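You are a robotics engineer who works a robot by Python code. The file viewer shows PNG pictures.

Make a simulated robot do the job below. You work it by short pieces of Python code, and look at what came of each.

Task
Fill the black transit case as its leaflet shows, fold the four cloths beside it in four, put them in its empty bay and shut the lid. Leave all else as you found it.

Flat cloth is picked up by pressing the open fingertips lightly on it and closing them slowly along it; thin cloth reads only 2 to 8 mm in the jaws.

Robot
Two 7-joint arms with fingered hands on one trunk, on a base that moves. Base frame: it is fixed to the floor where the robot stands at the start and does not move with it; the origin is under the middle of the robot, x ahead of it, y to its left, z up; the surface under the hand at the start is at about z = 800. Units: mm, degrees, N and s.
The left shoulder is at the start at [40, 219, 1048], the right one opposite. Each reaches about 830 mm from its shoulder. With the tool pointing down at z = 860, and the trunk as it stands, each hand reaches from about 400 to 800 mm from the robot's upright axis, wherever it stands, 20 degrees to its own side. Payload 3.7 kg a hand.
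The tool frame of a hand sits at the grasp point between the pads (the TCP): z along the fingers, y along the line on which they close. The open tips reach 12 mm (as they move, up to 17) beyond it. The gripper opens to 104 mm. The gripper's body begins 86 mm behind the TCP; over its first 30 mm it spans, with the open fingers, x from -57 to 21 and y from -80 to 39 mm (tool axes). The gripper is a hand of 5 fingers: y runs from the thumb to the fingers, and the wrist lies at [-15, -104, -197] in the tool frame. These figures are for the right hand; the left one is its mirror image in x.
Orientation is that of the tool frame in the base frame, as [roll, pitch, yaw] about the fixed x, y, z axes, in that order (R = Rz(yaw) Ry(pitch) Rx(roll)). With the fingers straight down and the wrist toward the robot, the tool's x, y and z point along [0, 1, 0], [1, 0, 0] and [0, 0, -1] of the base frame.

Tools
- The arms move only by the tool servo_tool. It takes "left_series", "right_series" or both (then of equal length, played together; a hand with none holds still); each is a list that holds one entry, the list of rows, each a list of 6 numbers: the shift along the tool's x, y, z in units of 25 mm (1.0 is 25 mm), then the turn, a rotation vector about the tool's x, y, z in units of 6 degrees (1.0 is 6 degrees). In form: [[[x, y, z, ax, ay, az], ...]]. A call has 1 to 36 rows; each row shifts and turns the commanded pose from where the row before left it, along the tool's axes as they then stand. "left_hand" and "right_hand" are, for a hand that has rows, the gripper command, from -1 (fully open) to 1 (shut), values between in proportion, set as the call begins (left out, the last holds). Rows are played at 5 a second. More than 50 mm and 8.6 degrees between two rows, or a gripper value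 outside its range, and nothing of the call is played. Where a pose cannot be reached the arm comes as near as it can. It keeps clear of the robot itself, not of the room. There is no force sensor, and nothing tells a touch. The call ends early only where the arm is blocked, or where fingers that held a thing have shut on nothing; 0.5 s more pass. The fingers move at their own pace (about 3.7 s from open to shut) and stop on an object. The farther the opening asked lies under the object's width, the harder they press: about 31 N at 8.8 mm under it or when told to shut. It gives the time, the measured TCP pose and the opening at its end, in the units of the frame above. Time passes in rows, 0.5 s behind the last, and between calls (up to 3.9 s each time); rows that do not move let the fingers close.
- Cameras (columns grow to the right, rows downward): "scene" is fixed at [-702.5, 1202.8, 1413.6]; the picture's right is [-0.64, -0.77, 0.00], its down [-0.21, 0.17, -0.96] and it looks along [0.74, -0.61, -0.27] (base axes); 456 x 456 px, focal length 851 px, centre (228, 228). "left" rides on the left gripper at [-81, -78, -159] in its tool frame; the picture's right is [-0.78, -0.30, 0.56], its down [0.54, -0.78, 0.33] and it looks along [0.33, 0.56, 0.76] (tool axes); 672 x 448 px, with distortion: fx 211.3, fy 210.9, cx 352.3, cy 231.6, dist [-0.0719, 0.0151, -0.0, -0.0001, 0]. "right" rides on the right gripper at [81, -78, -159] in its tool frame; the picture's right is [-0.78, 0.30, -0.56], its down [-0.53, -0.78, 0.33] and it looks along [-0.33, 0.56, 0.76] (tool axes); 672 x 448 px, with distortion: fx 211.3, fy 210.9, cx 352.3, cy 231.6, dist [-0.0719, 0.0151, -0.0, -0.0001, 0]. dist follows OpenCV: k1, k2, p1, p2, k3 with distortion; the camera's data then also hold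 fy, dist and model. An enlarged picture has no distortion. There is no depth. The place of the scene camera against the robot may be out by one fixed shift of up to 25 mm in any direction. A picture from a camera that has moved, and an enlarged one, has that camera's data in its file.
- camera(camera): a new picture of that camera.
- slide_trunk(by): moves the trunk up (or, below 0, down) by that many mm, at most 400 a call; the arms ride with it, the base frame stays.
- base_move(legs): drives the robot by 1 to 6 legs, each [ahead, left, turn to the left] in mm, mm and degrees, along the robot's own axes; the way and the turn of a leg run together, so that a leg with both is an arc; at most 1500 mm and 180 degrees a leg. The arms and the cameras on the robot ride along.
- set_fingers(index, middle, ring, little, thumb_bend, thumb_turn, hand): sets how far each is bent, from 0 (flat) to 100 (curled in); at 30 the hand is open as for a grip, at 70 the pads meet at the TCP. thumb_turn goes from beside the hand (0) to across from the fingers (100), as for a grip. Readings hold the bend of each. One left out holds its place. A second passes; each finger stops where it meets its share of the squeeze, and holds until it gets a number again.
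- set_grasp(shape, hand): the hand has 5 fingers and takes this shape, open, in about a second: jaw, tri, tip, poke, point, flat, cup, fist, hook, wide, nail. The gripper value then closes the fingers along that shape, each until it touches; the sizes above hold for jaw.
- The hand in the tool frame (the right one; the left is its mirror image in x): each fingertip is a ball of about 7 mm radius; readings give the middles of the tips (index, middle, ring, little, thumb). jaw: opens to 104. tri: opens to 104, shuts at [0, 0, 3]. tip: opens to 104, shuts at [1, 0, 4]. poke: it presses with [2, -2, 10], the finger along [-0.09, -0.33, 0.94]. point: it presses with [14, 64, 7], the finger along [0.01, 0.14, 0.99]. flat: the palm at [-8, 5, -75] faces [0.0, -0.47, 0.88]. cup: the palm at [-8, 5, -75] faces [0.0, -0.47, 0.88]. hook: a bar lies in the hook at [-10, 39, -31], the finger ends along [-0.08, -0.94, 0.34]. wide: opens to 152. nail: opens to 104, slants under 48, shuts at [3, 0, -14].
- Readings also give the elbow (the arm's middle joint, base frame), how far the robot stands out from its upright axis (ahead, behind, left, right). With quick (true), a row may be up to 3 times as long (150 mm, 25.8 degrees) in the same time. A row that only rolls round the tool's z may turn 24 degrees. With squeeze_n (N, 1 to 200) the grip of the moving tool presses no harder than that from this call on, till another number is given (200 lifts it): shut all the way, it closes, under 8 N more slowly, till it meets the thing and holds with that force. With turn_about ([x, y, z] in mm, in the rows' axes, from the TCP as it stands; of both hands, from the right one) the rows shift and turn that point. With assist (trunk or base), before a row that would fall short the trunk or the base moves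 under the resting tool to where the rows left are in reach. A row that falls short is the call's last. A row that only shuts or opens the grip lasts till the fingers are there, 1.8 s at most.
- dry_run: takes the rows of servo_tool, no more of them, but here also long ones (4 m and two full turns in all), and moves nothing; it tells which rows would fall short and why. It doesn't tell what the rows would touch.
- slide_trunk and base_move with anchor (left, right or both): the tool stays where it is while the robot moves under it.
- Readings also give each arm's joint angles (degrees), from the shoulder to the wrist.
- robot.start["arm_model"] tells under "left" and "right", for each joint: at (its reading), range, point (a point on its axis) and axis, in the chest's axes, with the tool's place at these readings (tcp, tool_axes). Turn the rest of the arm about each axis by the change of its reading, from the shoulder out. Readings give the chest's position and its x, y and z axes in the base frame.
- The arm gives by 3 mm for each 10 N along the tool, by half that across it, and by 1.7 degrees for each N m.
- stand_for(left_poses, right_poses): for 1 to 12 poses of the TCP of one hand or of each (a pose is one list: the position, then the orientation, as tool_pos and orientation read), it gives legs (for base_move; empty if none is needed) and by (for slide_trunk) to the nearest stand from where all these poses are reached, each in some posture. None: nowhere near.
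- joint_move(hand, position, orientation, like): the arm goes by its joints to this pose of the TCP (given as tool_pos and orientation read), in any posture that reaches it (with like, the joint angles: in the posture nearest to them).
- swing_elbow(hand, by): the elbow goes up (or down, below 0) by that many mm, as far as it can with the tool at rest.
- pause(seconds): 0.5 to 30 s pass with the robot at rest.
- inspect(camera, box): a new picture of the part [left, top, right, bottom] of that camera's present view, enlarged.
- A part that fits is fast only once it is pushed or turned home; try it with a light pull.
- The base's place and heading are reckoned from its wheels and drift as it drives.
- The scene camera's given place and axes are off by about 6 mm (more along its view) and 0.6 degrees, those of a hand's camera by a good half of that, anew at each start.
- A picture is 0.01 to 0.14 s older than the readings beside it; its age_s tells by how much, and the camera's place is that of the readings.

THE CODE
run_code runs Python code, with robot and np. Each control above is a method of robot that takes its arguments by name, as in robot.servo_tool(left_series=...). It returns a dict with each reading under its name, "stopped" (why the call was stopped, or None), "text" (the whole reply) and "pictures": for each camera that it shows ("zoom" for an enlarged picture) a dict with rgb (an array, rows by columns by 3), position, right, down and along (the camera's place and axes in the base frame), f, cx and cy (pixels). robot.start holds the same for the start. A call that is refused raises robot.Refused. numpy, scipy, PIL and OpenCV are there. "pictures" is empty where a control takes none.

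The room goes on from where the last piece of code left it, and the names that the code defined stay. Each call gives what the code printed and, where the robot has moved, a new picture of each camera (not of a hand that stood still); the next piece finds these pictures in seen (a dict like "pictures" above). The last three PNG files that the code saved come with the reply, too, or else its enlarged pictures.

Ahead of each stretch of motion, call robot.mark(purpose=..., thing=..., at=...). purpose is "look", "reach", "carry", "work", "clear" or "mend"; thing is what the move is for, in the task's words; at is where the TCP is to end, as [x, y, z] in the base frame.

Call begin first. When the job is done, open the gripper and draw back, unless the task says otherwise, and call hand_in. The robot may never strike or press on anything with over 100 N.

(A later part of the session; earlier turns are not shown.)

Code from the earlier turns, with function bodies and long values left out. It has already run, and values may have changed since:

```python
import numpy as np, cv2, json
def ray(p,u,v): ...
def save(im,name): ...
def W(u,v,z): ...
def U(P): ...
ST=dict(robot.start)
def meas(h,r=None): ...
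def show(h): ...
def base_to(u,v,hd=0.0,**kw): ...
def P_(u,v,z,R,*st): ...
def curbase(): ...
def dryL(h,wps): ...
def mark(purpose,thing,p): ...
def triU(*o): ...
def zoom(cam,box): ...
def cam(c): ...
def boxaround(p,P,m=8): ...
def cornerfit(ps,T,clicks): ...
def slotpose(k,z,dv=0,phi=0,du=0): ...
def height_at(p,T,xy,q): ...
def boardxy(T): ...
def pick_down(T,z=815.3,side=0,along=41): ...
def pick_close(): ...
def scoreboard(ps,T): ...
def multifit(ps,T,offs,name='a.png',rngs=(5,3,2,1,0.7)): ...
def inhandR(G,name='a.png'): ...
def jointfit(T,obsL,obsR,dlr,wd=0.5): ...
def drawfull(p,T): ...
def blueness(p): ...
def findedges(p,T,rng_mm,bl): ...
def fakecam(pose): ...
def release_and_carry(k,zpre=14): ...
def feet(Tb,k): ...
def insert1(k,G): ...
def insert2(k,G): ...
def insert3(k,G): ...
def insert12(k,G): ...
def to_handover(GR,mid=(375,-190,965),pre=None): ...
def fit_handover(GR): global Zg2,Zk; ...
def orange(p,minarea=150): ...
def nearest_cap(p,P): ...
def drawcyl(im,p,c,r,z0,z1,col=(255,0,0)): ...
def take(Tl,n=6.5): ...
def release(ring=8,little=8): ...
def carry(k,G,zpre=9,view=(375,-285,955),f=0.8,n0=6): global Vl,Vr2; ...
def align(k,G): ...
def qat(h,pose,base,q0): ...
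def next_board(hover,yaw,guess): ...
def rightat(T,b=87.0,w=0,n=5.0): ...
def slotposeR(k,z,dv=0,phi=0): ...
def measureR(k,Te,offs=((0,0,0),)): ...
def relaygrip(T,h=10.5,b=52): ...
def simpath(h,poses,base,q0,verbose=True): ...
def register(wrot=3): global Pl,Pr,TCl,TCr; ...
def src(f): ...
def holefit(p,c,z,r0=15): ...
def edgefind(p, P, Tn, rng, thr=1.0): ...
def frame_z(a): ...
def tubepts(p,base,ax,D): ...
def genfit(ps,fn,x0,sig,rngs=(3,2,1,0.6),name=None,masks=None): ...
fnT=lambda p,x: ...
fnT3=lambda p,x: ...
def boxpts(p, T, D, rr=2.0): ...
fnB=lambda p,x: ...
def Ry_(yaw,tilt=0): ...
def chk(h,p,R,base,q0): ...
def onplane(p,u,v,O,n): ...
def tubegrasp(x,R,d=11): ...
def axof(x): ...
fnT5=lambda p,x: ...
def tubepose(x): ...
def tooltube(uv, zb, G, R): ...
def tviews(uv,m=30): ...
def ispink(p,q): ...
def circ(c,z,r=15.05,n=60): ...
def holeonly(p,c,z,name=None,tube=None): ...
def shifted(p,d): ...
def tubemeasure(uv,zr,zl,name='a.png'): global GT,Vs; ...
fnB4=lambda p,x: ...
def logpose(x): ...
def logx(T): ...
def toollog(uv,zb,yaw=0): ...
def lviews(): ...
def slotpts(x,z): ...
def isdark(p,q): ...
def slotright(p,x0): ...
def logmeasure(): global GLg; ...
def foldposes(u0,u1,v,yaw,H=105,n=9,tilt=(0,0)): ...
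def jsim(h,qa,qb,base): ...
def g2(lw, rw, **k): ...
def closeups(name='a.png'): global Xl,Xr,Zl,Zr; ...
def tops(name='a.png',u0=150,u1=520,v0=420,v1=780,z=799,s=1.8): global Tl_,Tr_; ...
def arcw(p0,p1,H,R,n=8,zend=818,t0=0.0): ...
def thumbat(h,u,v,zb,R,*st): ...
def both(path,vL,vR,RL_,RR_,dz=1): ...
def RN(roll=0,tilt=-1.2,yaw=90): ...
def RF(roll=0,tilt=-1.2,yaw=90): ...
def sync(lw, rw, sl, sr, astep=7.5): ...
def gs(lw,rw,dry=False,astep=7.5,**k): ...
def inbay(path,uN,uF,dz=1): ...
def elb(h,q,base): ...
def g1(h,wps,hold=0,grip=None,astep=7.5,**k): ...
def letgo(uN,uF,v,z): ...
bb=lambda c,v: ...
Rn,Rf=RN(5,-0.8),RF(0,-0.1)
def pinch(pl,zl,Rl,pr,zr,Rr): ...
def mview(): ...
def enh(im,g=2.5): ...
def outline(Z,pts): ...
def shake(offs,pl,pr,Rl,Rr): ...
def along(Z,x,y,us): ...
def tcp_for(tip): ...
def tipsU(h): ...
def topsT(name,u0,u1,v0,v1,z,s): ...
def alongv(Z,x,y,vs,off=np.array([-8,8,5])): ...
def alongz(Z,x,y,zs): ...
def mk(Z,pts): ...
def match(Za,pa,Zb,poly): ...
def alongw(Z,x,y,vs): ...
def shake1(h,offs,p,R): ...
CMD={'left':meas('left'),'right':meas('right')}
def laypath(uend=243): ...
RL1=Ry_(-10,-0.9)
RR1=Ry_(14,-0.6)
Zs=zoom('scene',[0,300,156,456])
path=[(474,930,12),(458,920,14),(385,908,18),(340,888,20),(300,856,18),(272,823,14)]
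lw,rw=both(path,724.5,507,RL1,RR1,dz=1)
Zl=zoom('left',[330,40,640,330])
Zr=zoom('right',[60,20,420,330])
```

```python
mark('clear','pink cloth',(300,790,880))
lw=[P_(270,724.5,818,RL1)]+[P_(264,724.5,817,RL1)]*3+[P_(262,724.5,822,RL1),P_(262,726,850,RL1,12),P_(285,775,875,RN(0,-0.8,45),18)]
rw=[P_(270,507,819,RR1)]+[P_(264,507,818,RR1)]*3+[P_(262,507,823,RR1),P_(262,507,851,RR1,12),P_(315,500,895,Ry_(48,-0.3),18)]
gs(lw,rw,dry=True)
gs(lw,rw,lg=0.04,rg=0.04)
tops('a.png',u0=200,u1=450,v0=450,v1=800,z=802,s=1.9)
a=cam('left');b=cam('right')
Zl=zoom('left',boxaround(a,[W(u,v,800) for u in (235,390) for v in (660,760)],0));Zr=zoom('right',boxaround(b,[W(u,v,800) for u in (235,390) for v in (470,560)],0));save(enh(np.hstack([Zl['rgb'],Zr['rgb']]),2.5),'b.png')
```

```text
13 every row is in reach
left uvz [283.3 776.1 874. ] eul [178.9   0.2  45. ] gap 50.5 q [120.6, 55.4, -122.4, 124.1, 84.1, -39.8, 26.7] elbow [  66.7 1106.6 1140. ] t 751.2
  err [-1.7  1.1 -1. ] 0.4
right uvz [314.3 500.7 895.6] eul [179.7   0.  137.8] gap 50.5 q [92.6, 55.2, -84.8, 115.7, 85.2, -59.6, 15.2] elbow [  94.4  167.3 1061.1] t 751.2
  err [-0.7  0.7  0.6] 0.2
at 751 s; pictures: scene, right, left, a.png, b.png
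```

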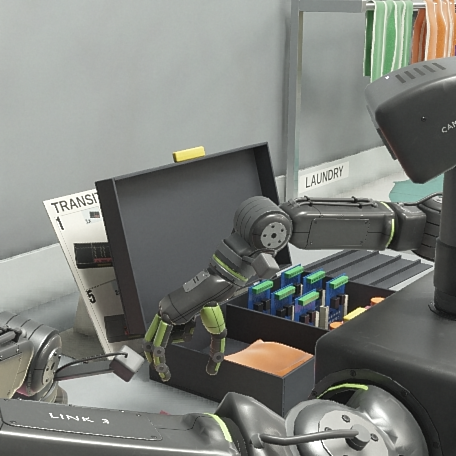

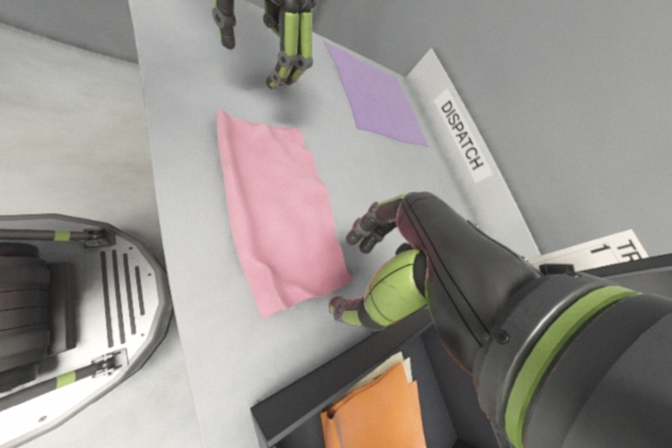

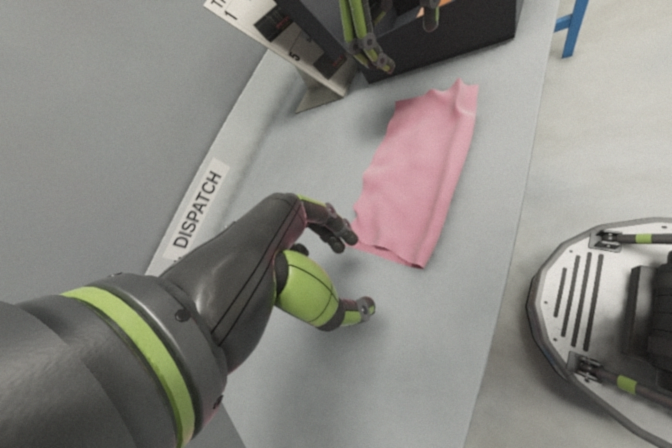

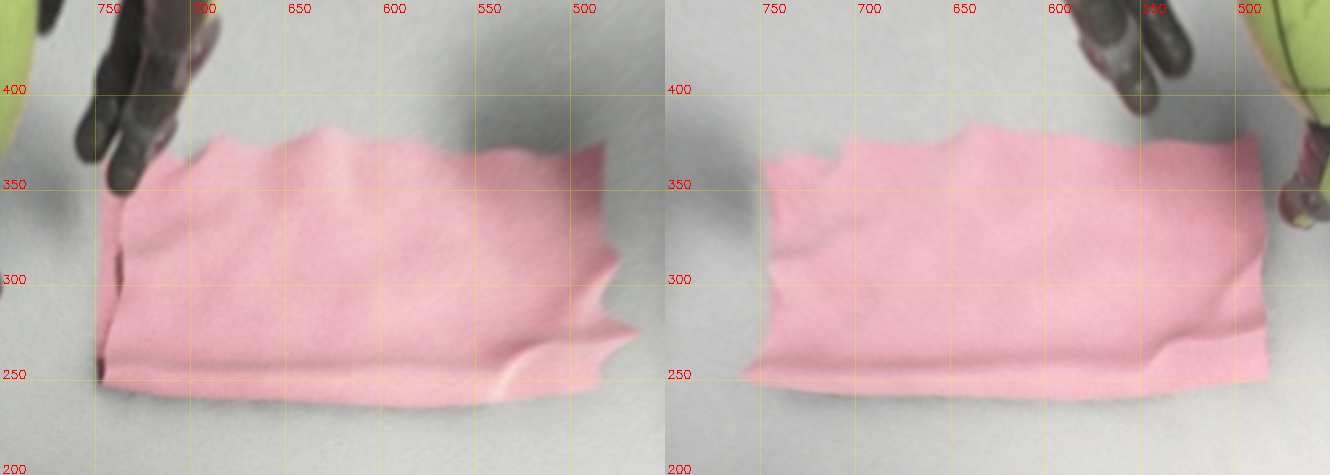

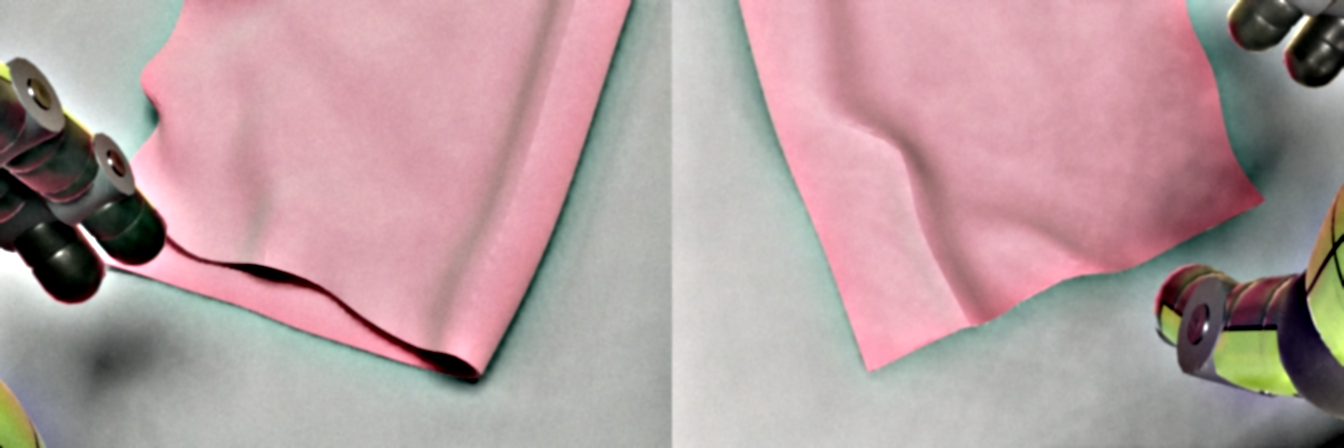

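```python
N=np.array([256.,622.]);F=np.array([349.5,622.])
Rf=RF(0,-0.6)
lw=[P_(262,690,858,RN(4,-0.8,72),20),P_(*N,828,Rn,16)]
rw=[P_(350,555,875,Ry_(76,-0.5),20),P_(*F,832,Rf,16)]
gs(lw,rw,dry=True)
mark('reach','pink cloth',(*N,810))
gs(lw,rw)
topsT('a.png',210,430,510,730,802,3)
```

```text
10 every row is in reach
left uvz [253.7 623.  826.8] eul [178.8  -4.9  -0.2] gap 50.5 q [103.9, 30.6, -111.7, 111.7, 102.8, -34.2, -18.4] elbow [ 171.1 1000.4 1111. ] t 753.7
  err [-2.3  1.  -1.2] 0.5
right uvz [348.8 622.8 831.8] eul [ 179.5   -0.5 -180. ] gap 50.5 q [83.1, 28.2, -83.3, 84.8, 106.4, -62.4, -38.9] elbow [ 184.2  283.9 1018.1] t 753.7
  err [-0.7  0.8 -0.2] 0.5
at 754 s; pictures: scene, right, left, a.png
```

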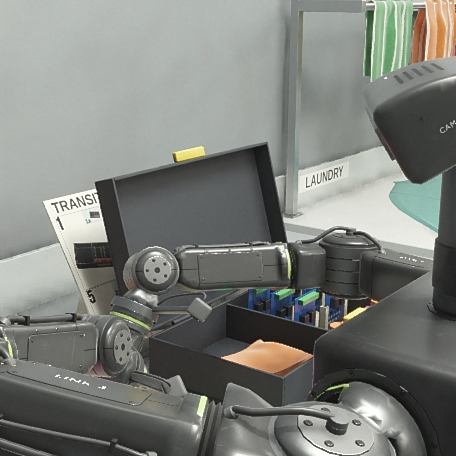

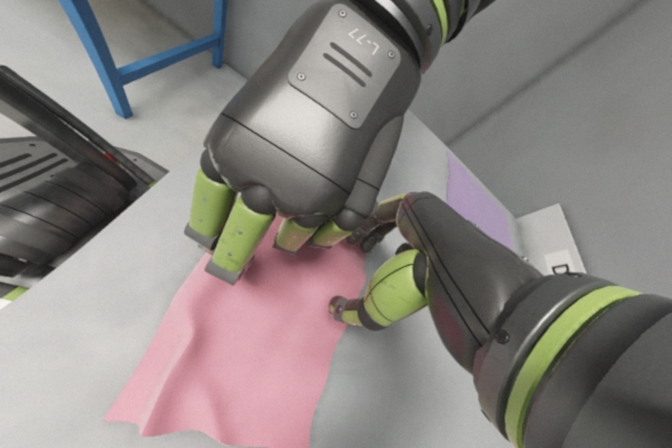

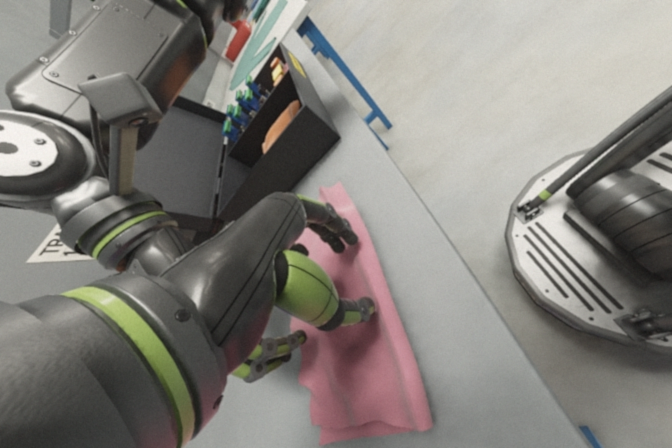

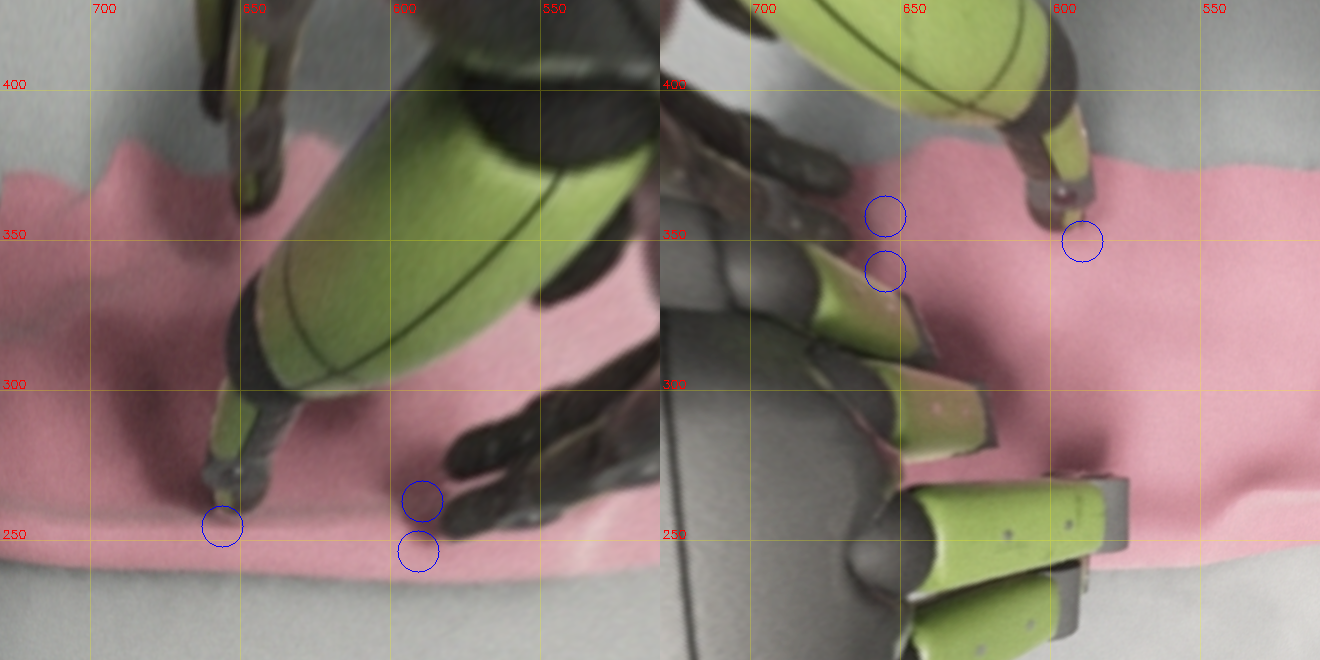

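```python
N=np.array([254.,622.]);F=np.array([346.,622.])
mark('work','pink cloth',(*N,810))
g1('left',[P_(*N,815,Rn,10),P_(*N,808,Rn,4)],hold=1)
el=U(meas('left')[0])[2]
g1('left',[P_(*N,el-2.3,Rn)]*7+[P_(*N,el-1,Rn)]*6,grip=1,squeeze_n=30)
print(ST['left_fingertips'])
Zl=zoom('left',[270,200,440,380]);Zr=zoom('right',[200,170,400,380]);save(enh(np.hstack([Zl['rgb'],Zr['rgb']]),1.6),'a.png')
```

```text
left uvz [252.1 622.5 810.4] eul [178.8  -5.    0. ] gap 51.0 q [102.2, 30.1, -113.0, 111.6, 99.9, -32.4, -17.1] elbow [ 173.7  998.5 1103. ] t 755.0
  err [-1.9  0.5  2.4] 0.4
left uvz [252.4 621.5 811.6] eul [179.1  -5.2  -0.1] gap 0.0 q [102.5, 29.8, -113.0, 111.6, 99.6, -32.6, -16.7] elbow [ 174.2  996.4 1104. ] t 760.2
  err [-1.6 -0.5  2.2] 0.2
[[-8.0, 3.0, 4.0], [7.7, 0.9, 4.4], [25.4, -3.8, -65.9], [36.9, -4.7, -70.2], [0.5, -11.3, 3.9]]
at 760 s; pictures: scene, left, a.png
```

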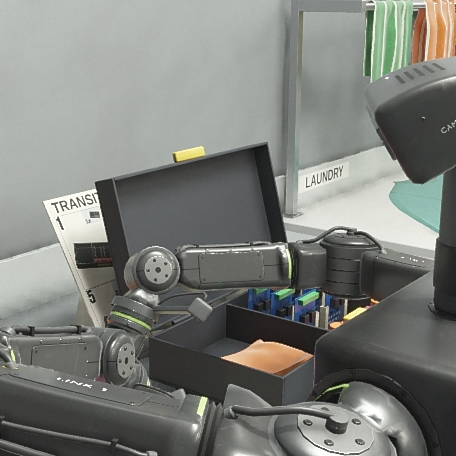

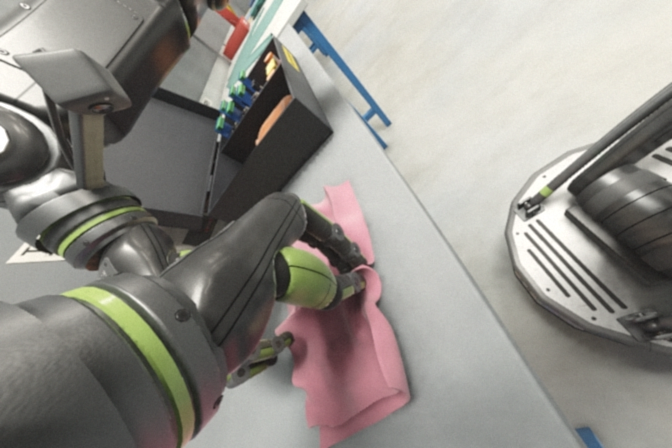

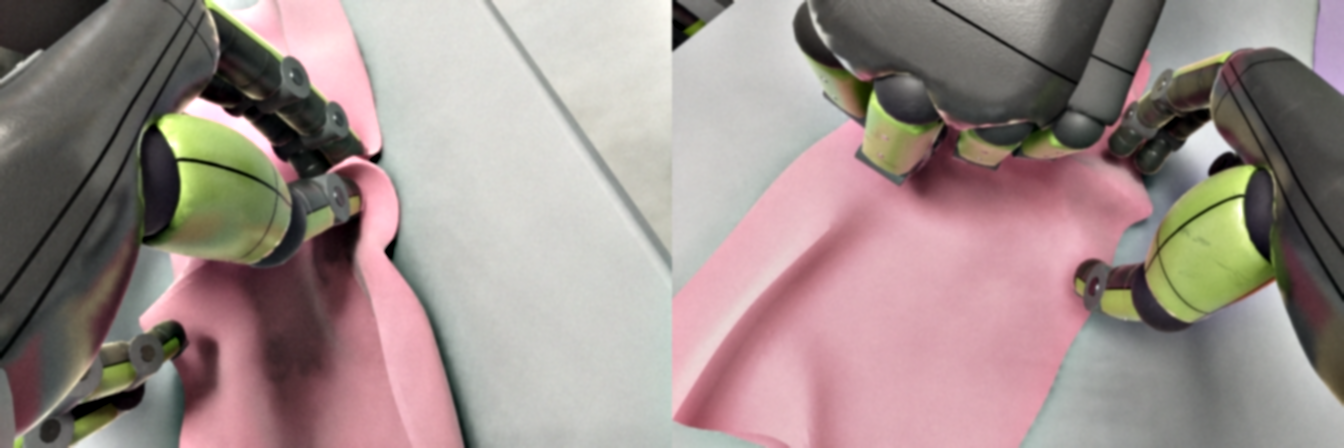

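```python
Rn4=RN(17,-0.8)
g1('left',[P_(255,622,832,Rn4,6)],hold=1)
print(ST['left_fingertips'])
topsT('a.png',210,430,510,730,805,3)
Zl=zoom('left',[250,200,440,400]);Zr=zoom('right',[200,170,400,380]);save(enh(np.hstack([Zl['rgb'],Zr['rgb']]),2),'b.png')
```

```text
left uvz [253.1 623.5 831.5] eul [179.1 -16.9   0.1] gap 0.0 q [109.9, 29.9, -117.7, 120.6, 74.9, -28.3, 4.8] elbow [ 165.3  997.7 1138.9] t 761.4
  err [-1.9  1.5 -0.5] 0.2
[[-8.0, 3.0, 4.0], [8.4, 3.0, 5.2], [25.4, -3.8, -65.9], [36.9, -4.7, -70.2], [0.5, -11.3, 3.9]]
at 762 s; pictures: scene, left, a.png, b.png
```

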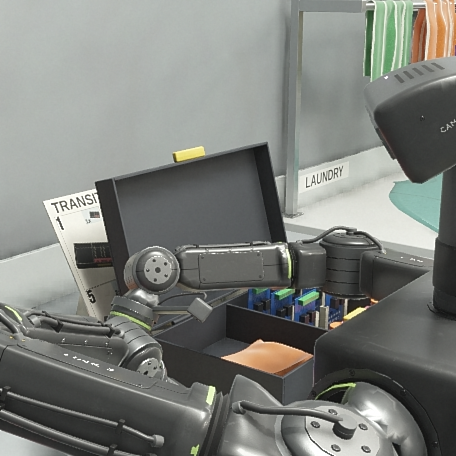

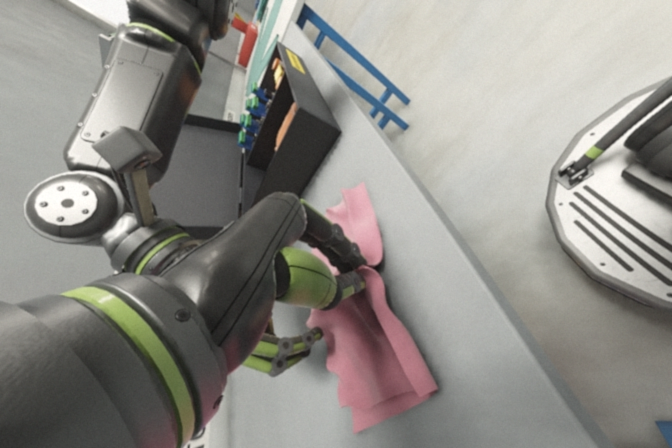

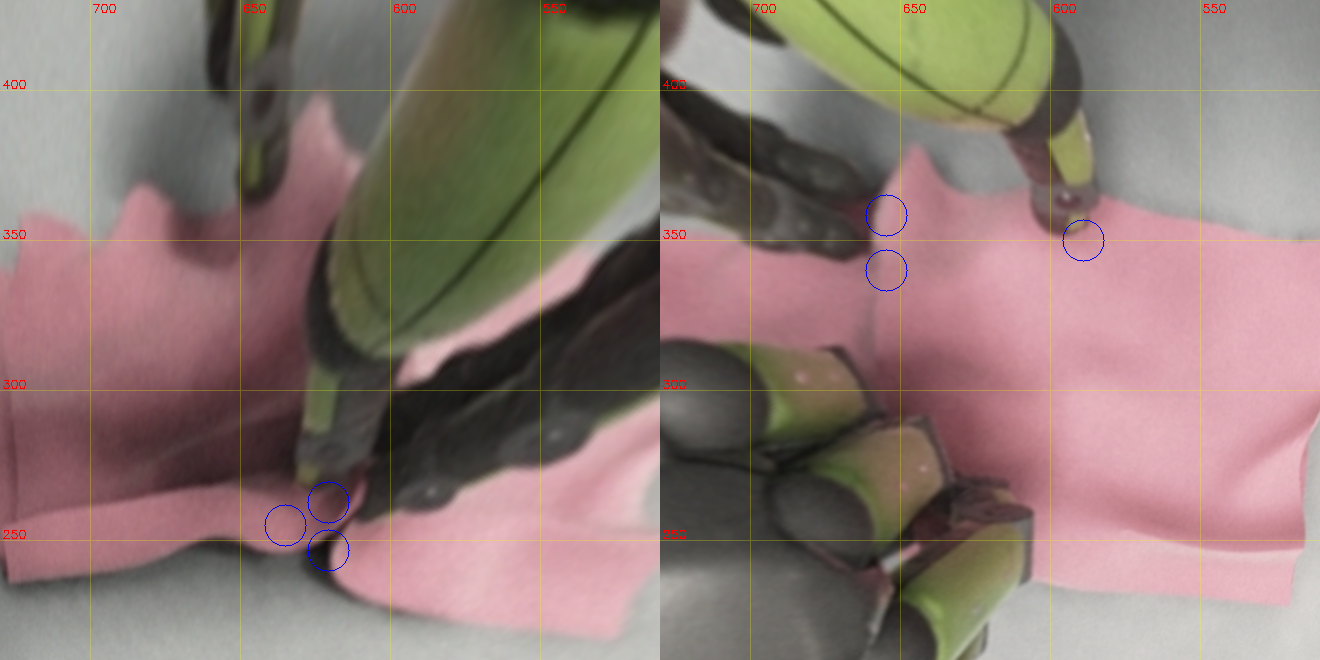

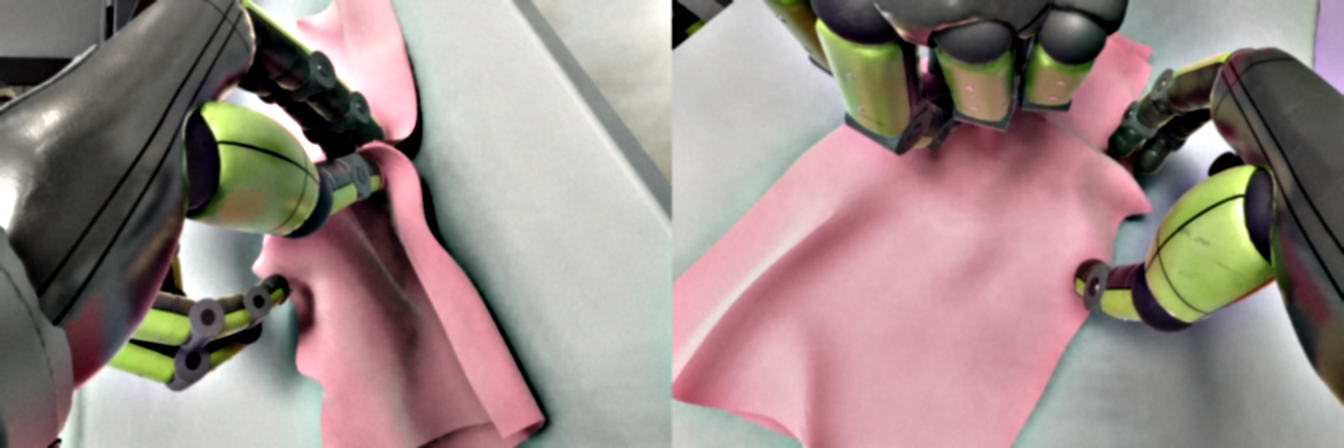

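```python
F=np.array([329.,626.]);Rf4=RF(3,-0.6)
wp=[P_(*F,830,Rf4,8),P_(*F,816,Rf4,8),P_(*F,808.7,Rf4,4)]
dryL('right',wp)
g1('right',wp,hold=1)
print(tipsU('right'))
Zl=zoom('left',[250,200,440,400]);Zr=zoom('right',[220,170,420,380]);save(enh(np.hstack([Zl['rgb'],Zr['rgb']]),2),'b.png')
```

```text
7 every row is in reach
right uvz [328.7 626.5 811.7] eul [179.4  -3.2 179.9] gap 50.5 q [80.4, 28.6, -83.8, 87.0, 105.7, -61.4, -36.9] elbow [ 180.8  282.8 1004.9] t 763.5
  err [-0.3  0.5  3. ] 0.2
[array([319.3, 658.5, 809.1]), array([338.3, 658.5, 808.4]), array([329.1, 592.8, 807.7])]
at 764 s; pictures: scene, right, b.png
```

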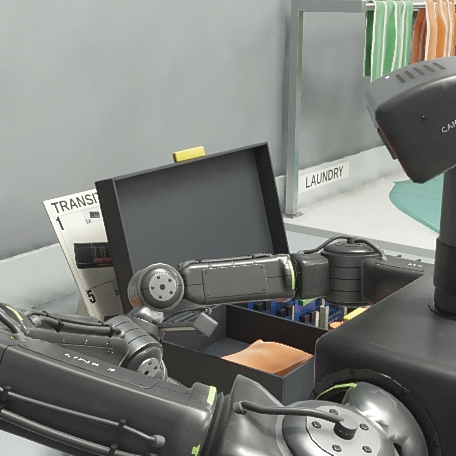

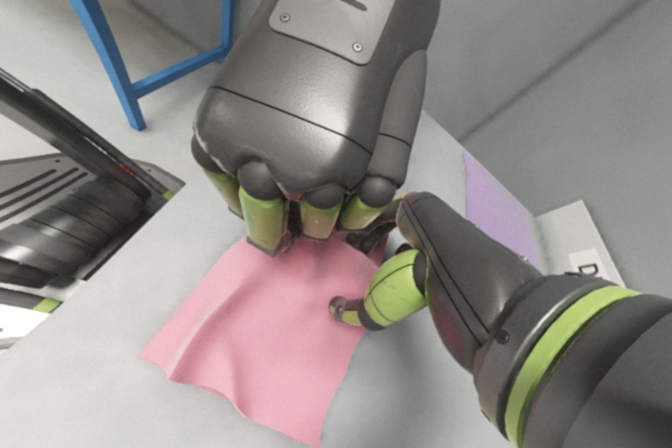

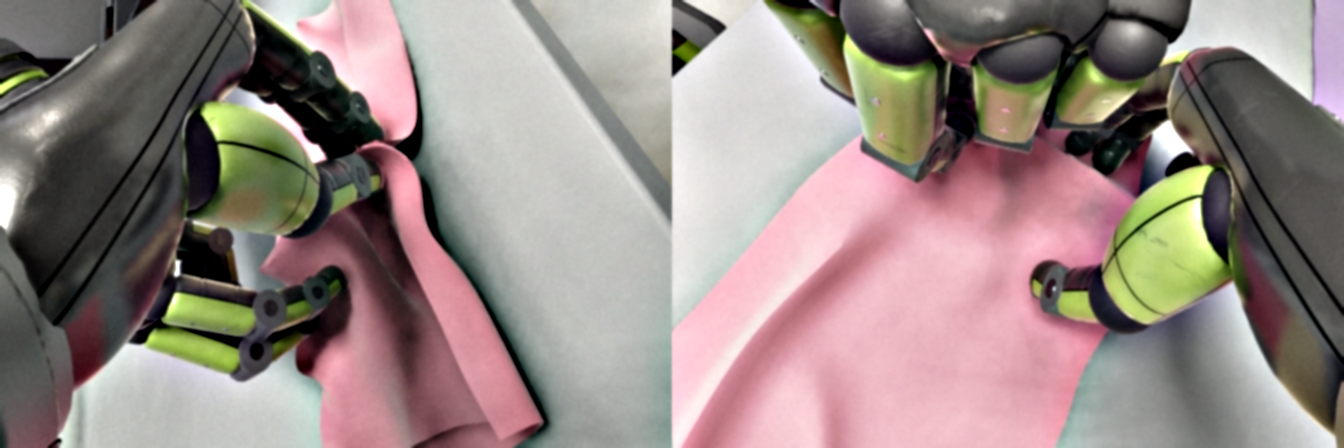

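```python
g1('right',[P_(*F,809.2,Rf4)]*6+[P_(*F,811,Rf4)]*3+[P_(*F,812.5,Rf4)]*4,grip=1,squeeze_n=30)
print(ST['right_fingertips'])
Zl=zoom('left',[250,200,440,400]);Zr=zoom('right',[220,170,420,380]);save(enh(np.hstack([Zl['rgb'],Zr['rgb']]),2),'b.png')
```

```text
right uvz [329.1 626.9 813.2] eul [179.4  -3.2 179.9] gap 0.0 q [80.6, 28.6, -83.7, 87.0, 105.7, -61.6, -36.7] elbow [ 181.7  282.4 1006. ] t 768.7
  err [0.1 0.9 0.7] 0.2
[[10.2, 3.1, 4.1], [-8.0, 3.6, 4.1], [-25.1, -4.2, -66.6], [-37.4, -6.2, -71.0], [0.5, -13.1, 4.6]]
at 769 s; pictures: scene, right, b.png
```

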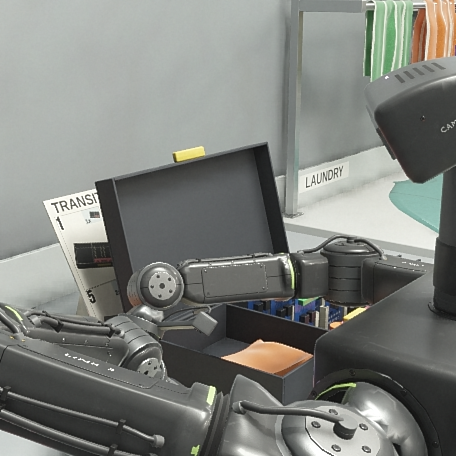

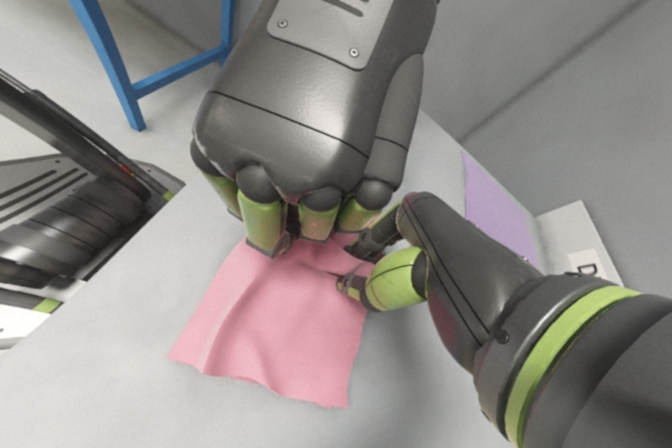

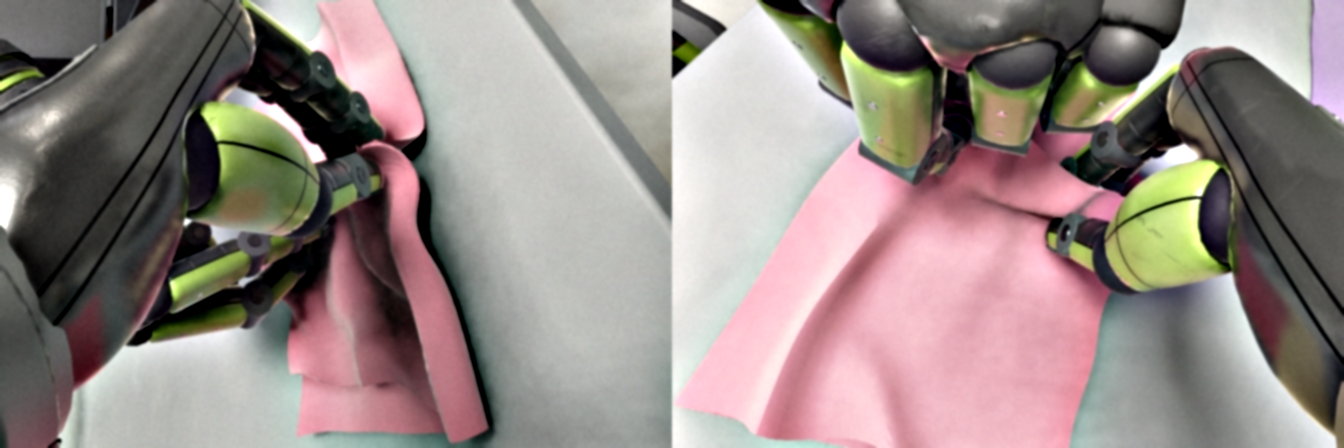

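```python
mark('carry','pink cloth',(365,257,858))
lw=[P_(254,623,850,Rn4,10),P_(253,628,900,Rn4,18),P_(250,645,985,Rn4,24)]
rw=[P_(329,625,838,Rf4,10),P_(328.5,629,890,Rf4,18),P_(325.5,646,976,Rf4,24)]
gs(lw,rw,dry=True)
gs(lw,rw,hold=1)
print(ST['left_fingertips'],ST['right_fingertips'])
Zl=zoom('left',[290,150,500,380]);Zr=zoom('right',[150,170,400,400]);save(enh(np.hstack([Zl['rgb'],Zr['rgb']]),1.6),'a.png')
```

```text
10 every row is in reach
left uvz [247.9 646.8 984. ] eul [179.2 -16.9  -0.2] gap 0.0 q [124.1, 37.7, -103.8, 118.4, 111.1, -44.1, -17.3] elbow [ 115.8 1033.7 1193.9] t 771.3
  err [-2.1  1.8 -1. ] 0.2
right uvz [325.  646.9 976. ] eul [179.4  -3.3 179.8] gap 0.0 q [96.9, 23.9, -77.6, 82.7, 115.3, -74.1, -28.6] elbow [ 191.7  305.7 1091. ] t 771.3
  err [-0.5  0.9  0. ] 0.4
[[-8.0, 3.0, 4.0], [8.4, 3.0, 5.2], [25.4, -3.8, -65.9], [36.9, -4.7, -70.2], [0.5, -11.3, 3.9]] [[10.2, 3.1, 4.1], [-8.0, 3.6, 4.1], [-25.1, -4.2, -66.6], [-37.4, -6.2, -71.0], [0.5, -11.8, 3.7]]
at 772 s; pictures: scene, right, left, a.png
```

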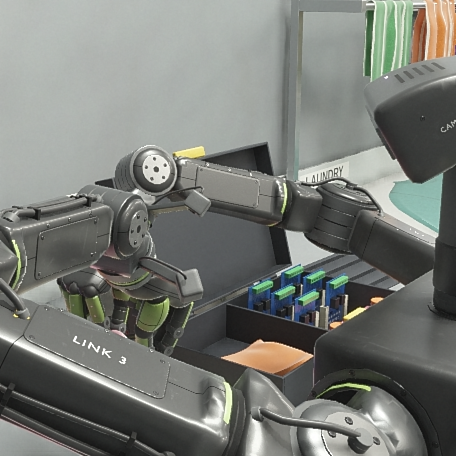

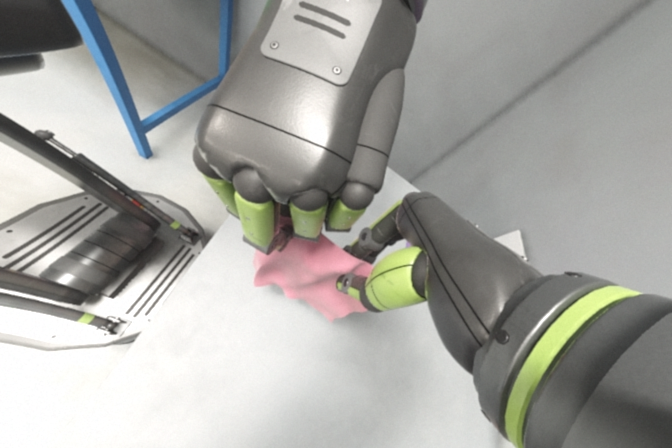

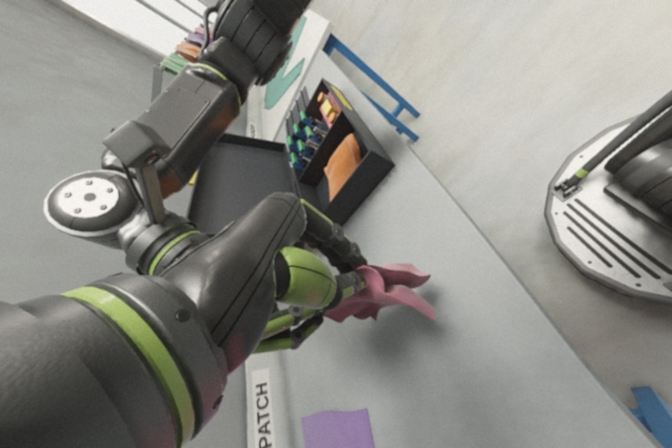

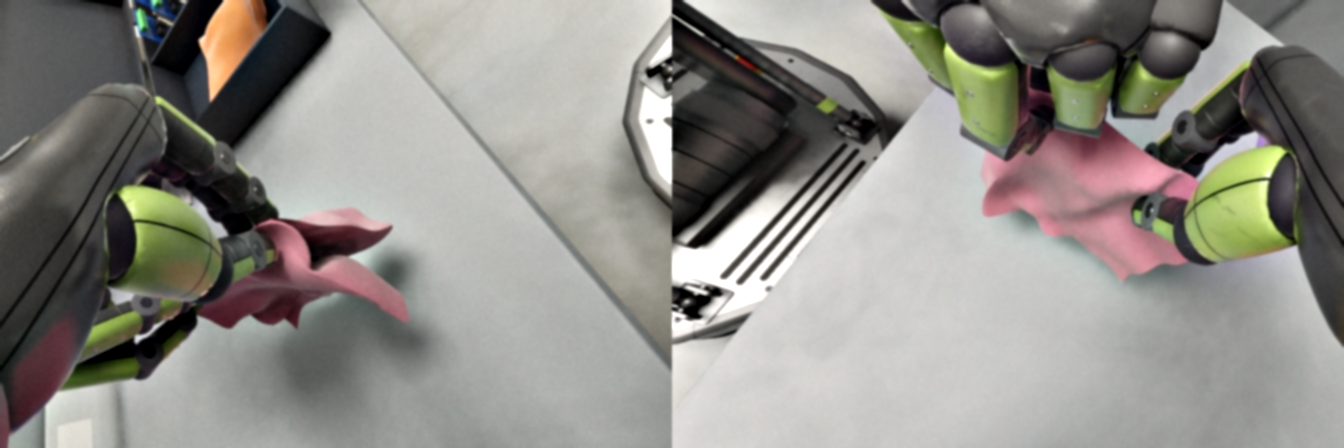

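```python
print(CMD); print(curbase())
```

```text
{'left': (array([ 86.5, 686.3, 985. ]), array([[ 0.9,  0.2,  0.3],
       [ 0.2, -1. ,  0.1],
       [ 0.3,  0. , -1. ]])), 'right': (array([159.5, 705.6, 976. ]), array([[-1. , -0.2, -0.1],
       [-0.2,  1. , -0. ],
       [ 0.1,  0. , -1. ]]))}
(np.float64(-142.04266097044638), np.float64(635.2323452599331), np.float64(0.0), np.float64(1050.4))
at 772 s; pictures: none, as the robot has not moved
```

```python
mark('carry','pink cloth',(325,490,980))
base_to(-105,480,0);CMD={}
show('left');show('right')
tops('a.png',170,520,170,560,835,1.6)
S=cam('scene');Z=zoom('scene',boxaround(S,[W(u,v,z) for u in (200,480) for v in (200,560) for z in (800,1020)],4));save(Z['rgb'],'b.png')
```

```text
None [-214.4, 438.1, 14.1] [-102.  477.    0.] [550.0, 400.0, 470.0, 400.0] [-213.3, 437.6, 1050.4]
left uvz [288.8 487.9 983.6] eul [179.1 -16.9  -0.1] gap 0.0 q [124.1, 37.7, -103.8, 118.4, 111.1, -44.1, -17.2] elbow [ 155.5  875.3 1194. ] t 773.6
right uvz [366.4 487.9 976. ] eul [179.3  -3.4 179.8] gap 0.0 q [96.9, 23.9, -77.6, 82.6, 115.3, -74.2, -28.6] elbow [ 232.7  147.9 1090.9] t 773.6
at 775 s; pictures: scene, right, left, a.png, b.png
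```

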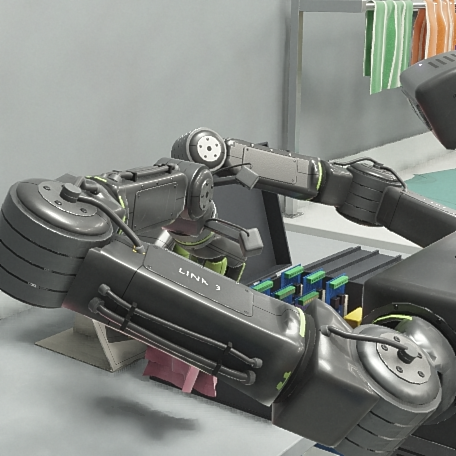

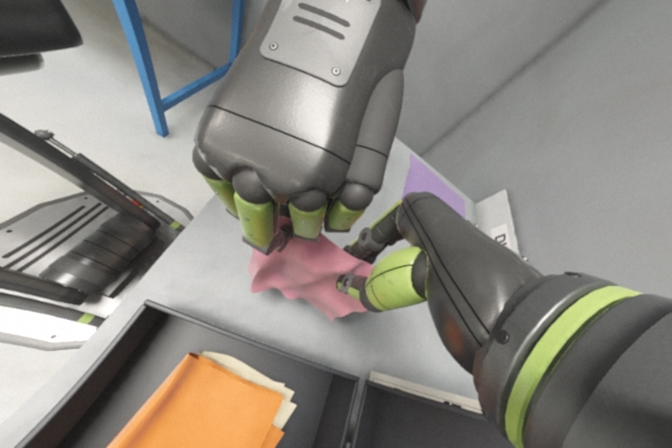

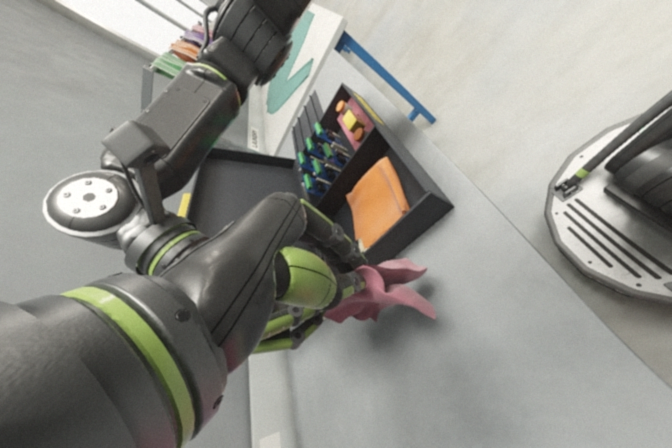

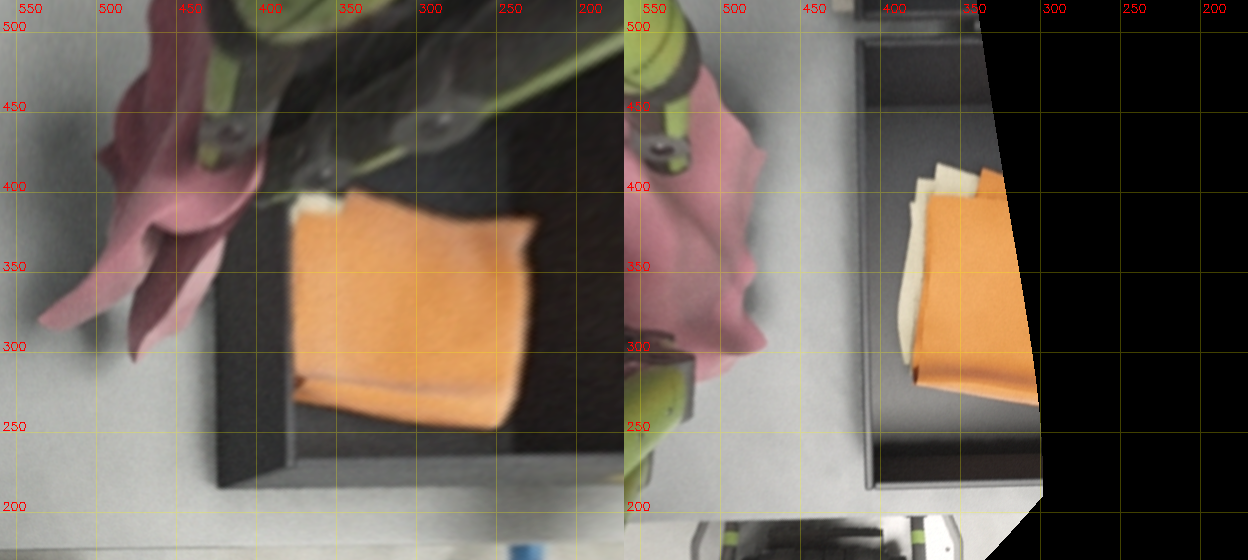

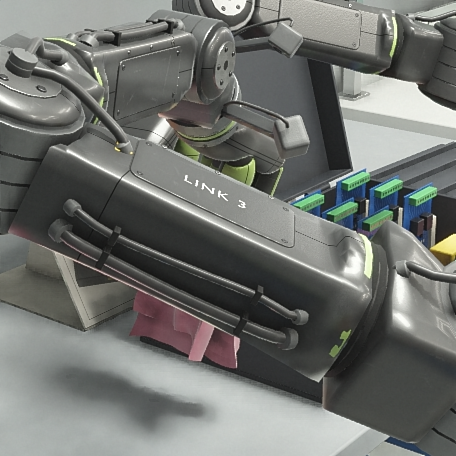

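```python
tops('a.png',190,520,170,520,873,1.8)
for px in [(133,335),(165,347),(200,360),(237,368)]:
    o,d=ray(Z,*px);o=U(o);d=U(d);print([(o+d*(vv-o[1])/d[1]).round(0) for vv in (475,500)])
cl=cam('left');cr=cam('right')
Zl=zoom('left',[310,225,450,345]);Zr=zoom('right',[235,200,385,330]);save(np.hstack([Zl['rgb'],cv2.resize(Zr['rgb'],Zl['rgb'].shape[1::-1])]),'b.png')
```

```text
[array([402., 475., 853.]), array([379., 500., 870.])]
[array([360., 475., 853.]), array([338., 500., 869.])]
[array([316., 475., 852.]), array([295., 500., 868.])]
[array([271., 475., 857.]), array([252., 500., 873.])]
at 776 s; pictures: a.png, b.png
```

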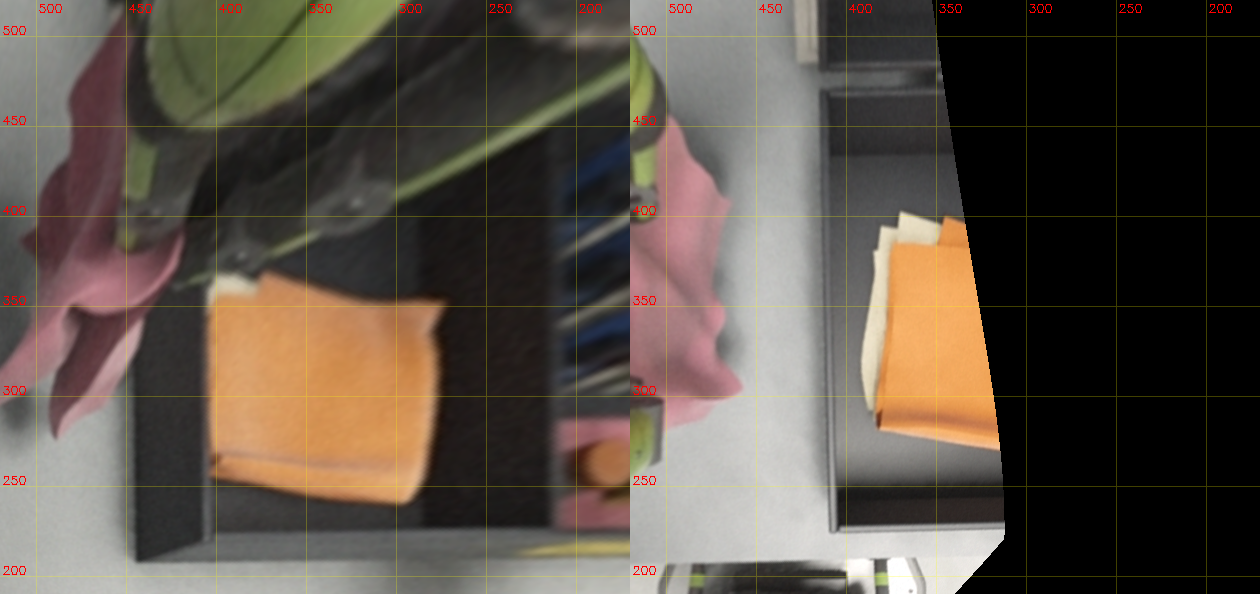

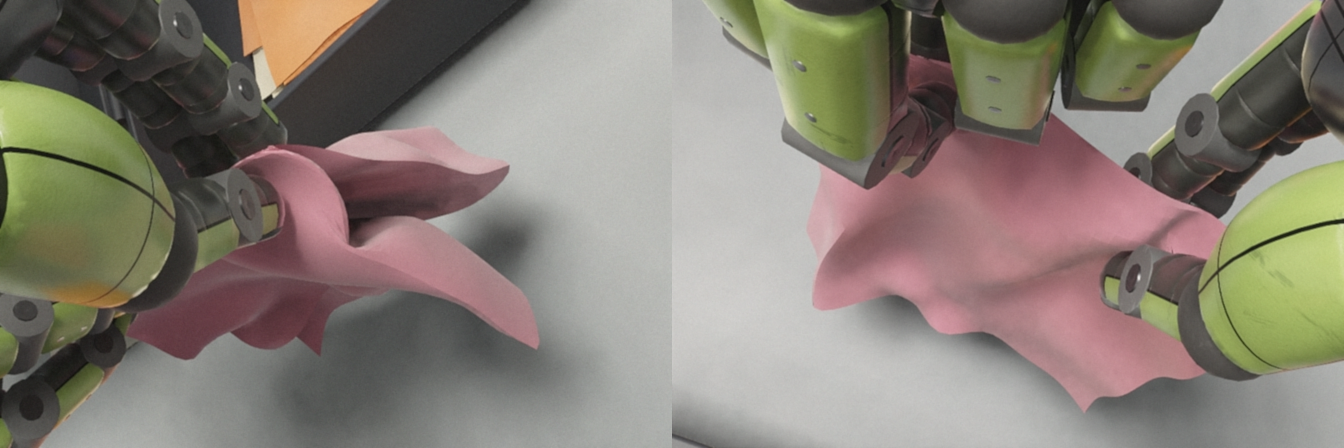

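```python
mark('carry','pink cloth',(326,260,860))
path=[(455,972,30),(400,958,28),(335,925,24),(294,894,20),(272,873,16),(260,858,12)]
dl=[9,9,8,7,6,5]
lw=[P_(288,v,z+d,Rn4,s) for (v,z,s),d in zip(path,dl)];rw=[P_(365,v,z,Rf4,s) for v,z,s in path]
gs(lw,rw,dry=True)
```

```text
16 every row is in reach
at 776 s; pictures: scene
```

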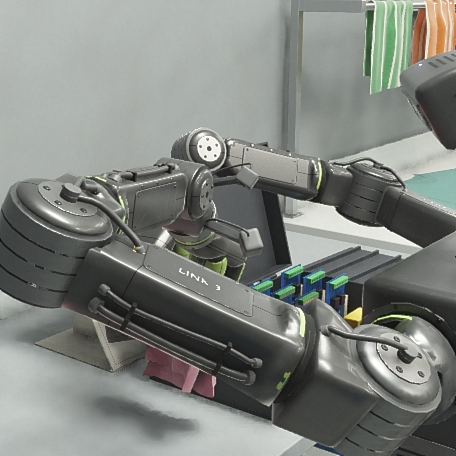

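```python
r=gs(lw,rw);print(r['stopped']);show('left');show('right');print(ST['left_fingertips'],ST['right_fingertips'])
Zl=zoom('left',[290,200,480,410]);Zr=zoom('right',[190,150,400,350]);save(np.hstack([Zl['rgb'],cv2.resize(Zr['rgb'],Zl['rgb'].shape[1::-1])]),'b.png')
tops('a.png',200,480,180,440,845,2.2)
```

```text
left uvz [288.2 261.  863.3] eul [179.1 -16.9   0. ] gap 0.0 q [108.3, -5.0, -106.9, 93.3, 81.9, -35.5, 13.2] elbow [ 236.2  650.3 1144. ] t 779.8
  err [0.2 1.  0.3] 0.1
right uvz [364.6 259.9 857.9] eul [ 179.5   -3.1 -179.8] gap 0.0 q [81.3, 54.8, -76.6, 89.2, 117.7, -77.7, -57.2] elbow [ 135.6   10.5 1026. ] t 779.8
  err [-0.4 -0.1 -0.1] 0.2
None
left uvz [288.2 261.  863.3] eul [179.1 -16.9   0. ] gap 0.0 q [108.3, -5.0, -106.9, 93.3, 81.9, -35.5, 13.2] elbow [ 236.2  650.3 1144. ] t 779.8
right uvz [364.6 259.9 857.9] eul [ 179.5   -3.1 -179.8] gap 0.0 q [81.3, 54.8, -76.6, 89.2, 117.7, -77.7, -57.2] elbow [ 135.6   10.5 1026. ] t 779.8
[[-8.0, 3.0, 4.0], [8.4, 3.0, 5.2], [25.4, -3.8, -65.9], [36.9, -4.7, -70.2], [0.5, -11.3, 3.9]] [[10.2, 3.1, 4.1], [-8.0, 3.6, 4.1], [-25.1, -4.2, -66.6], [-37.4, -6.2, -71.0], [-0.6, -13.1, 4.3]]
at 780 s; pictures: scene, right, left, b.png, a.png
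```

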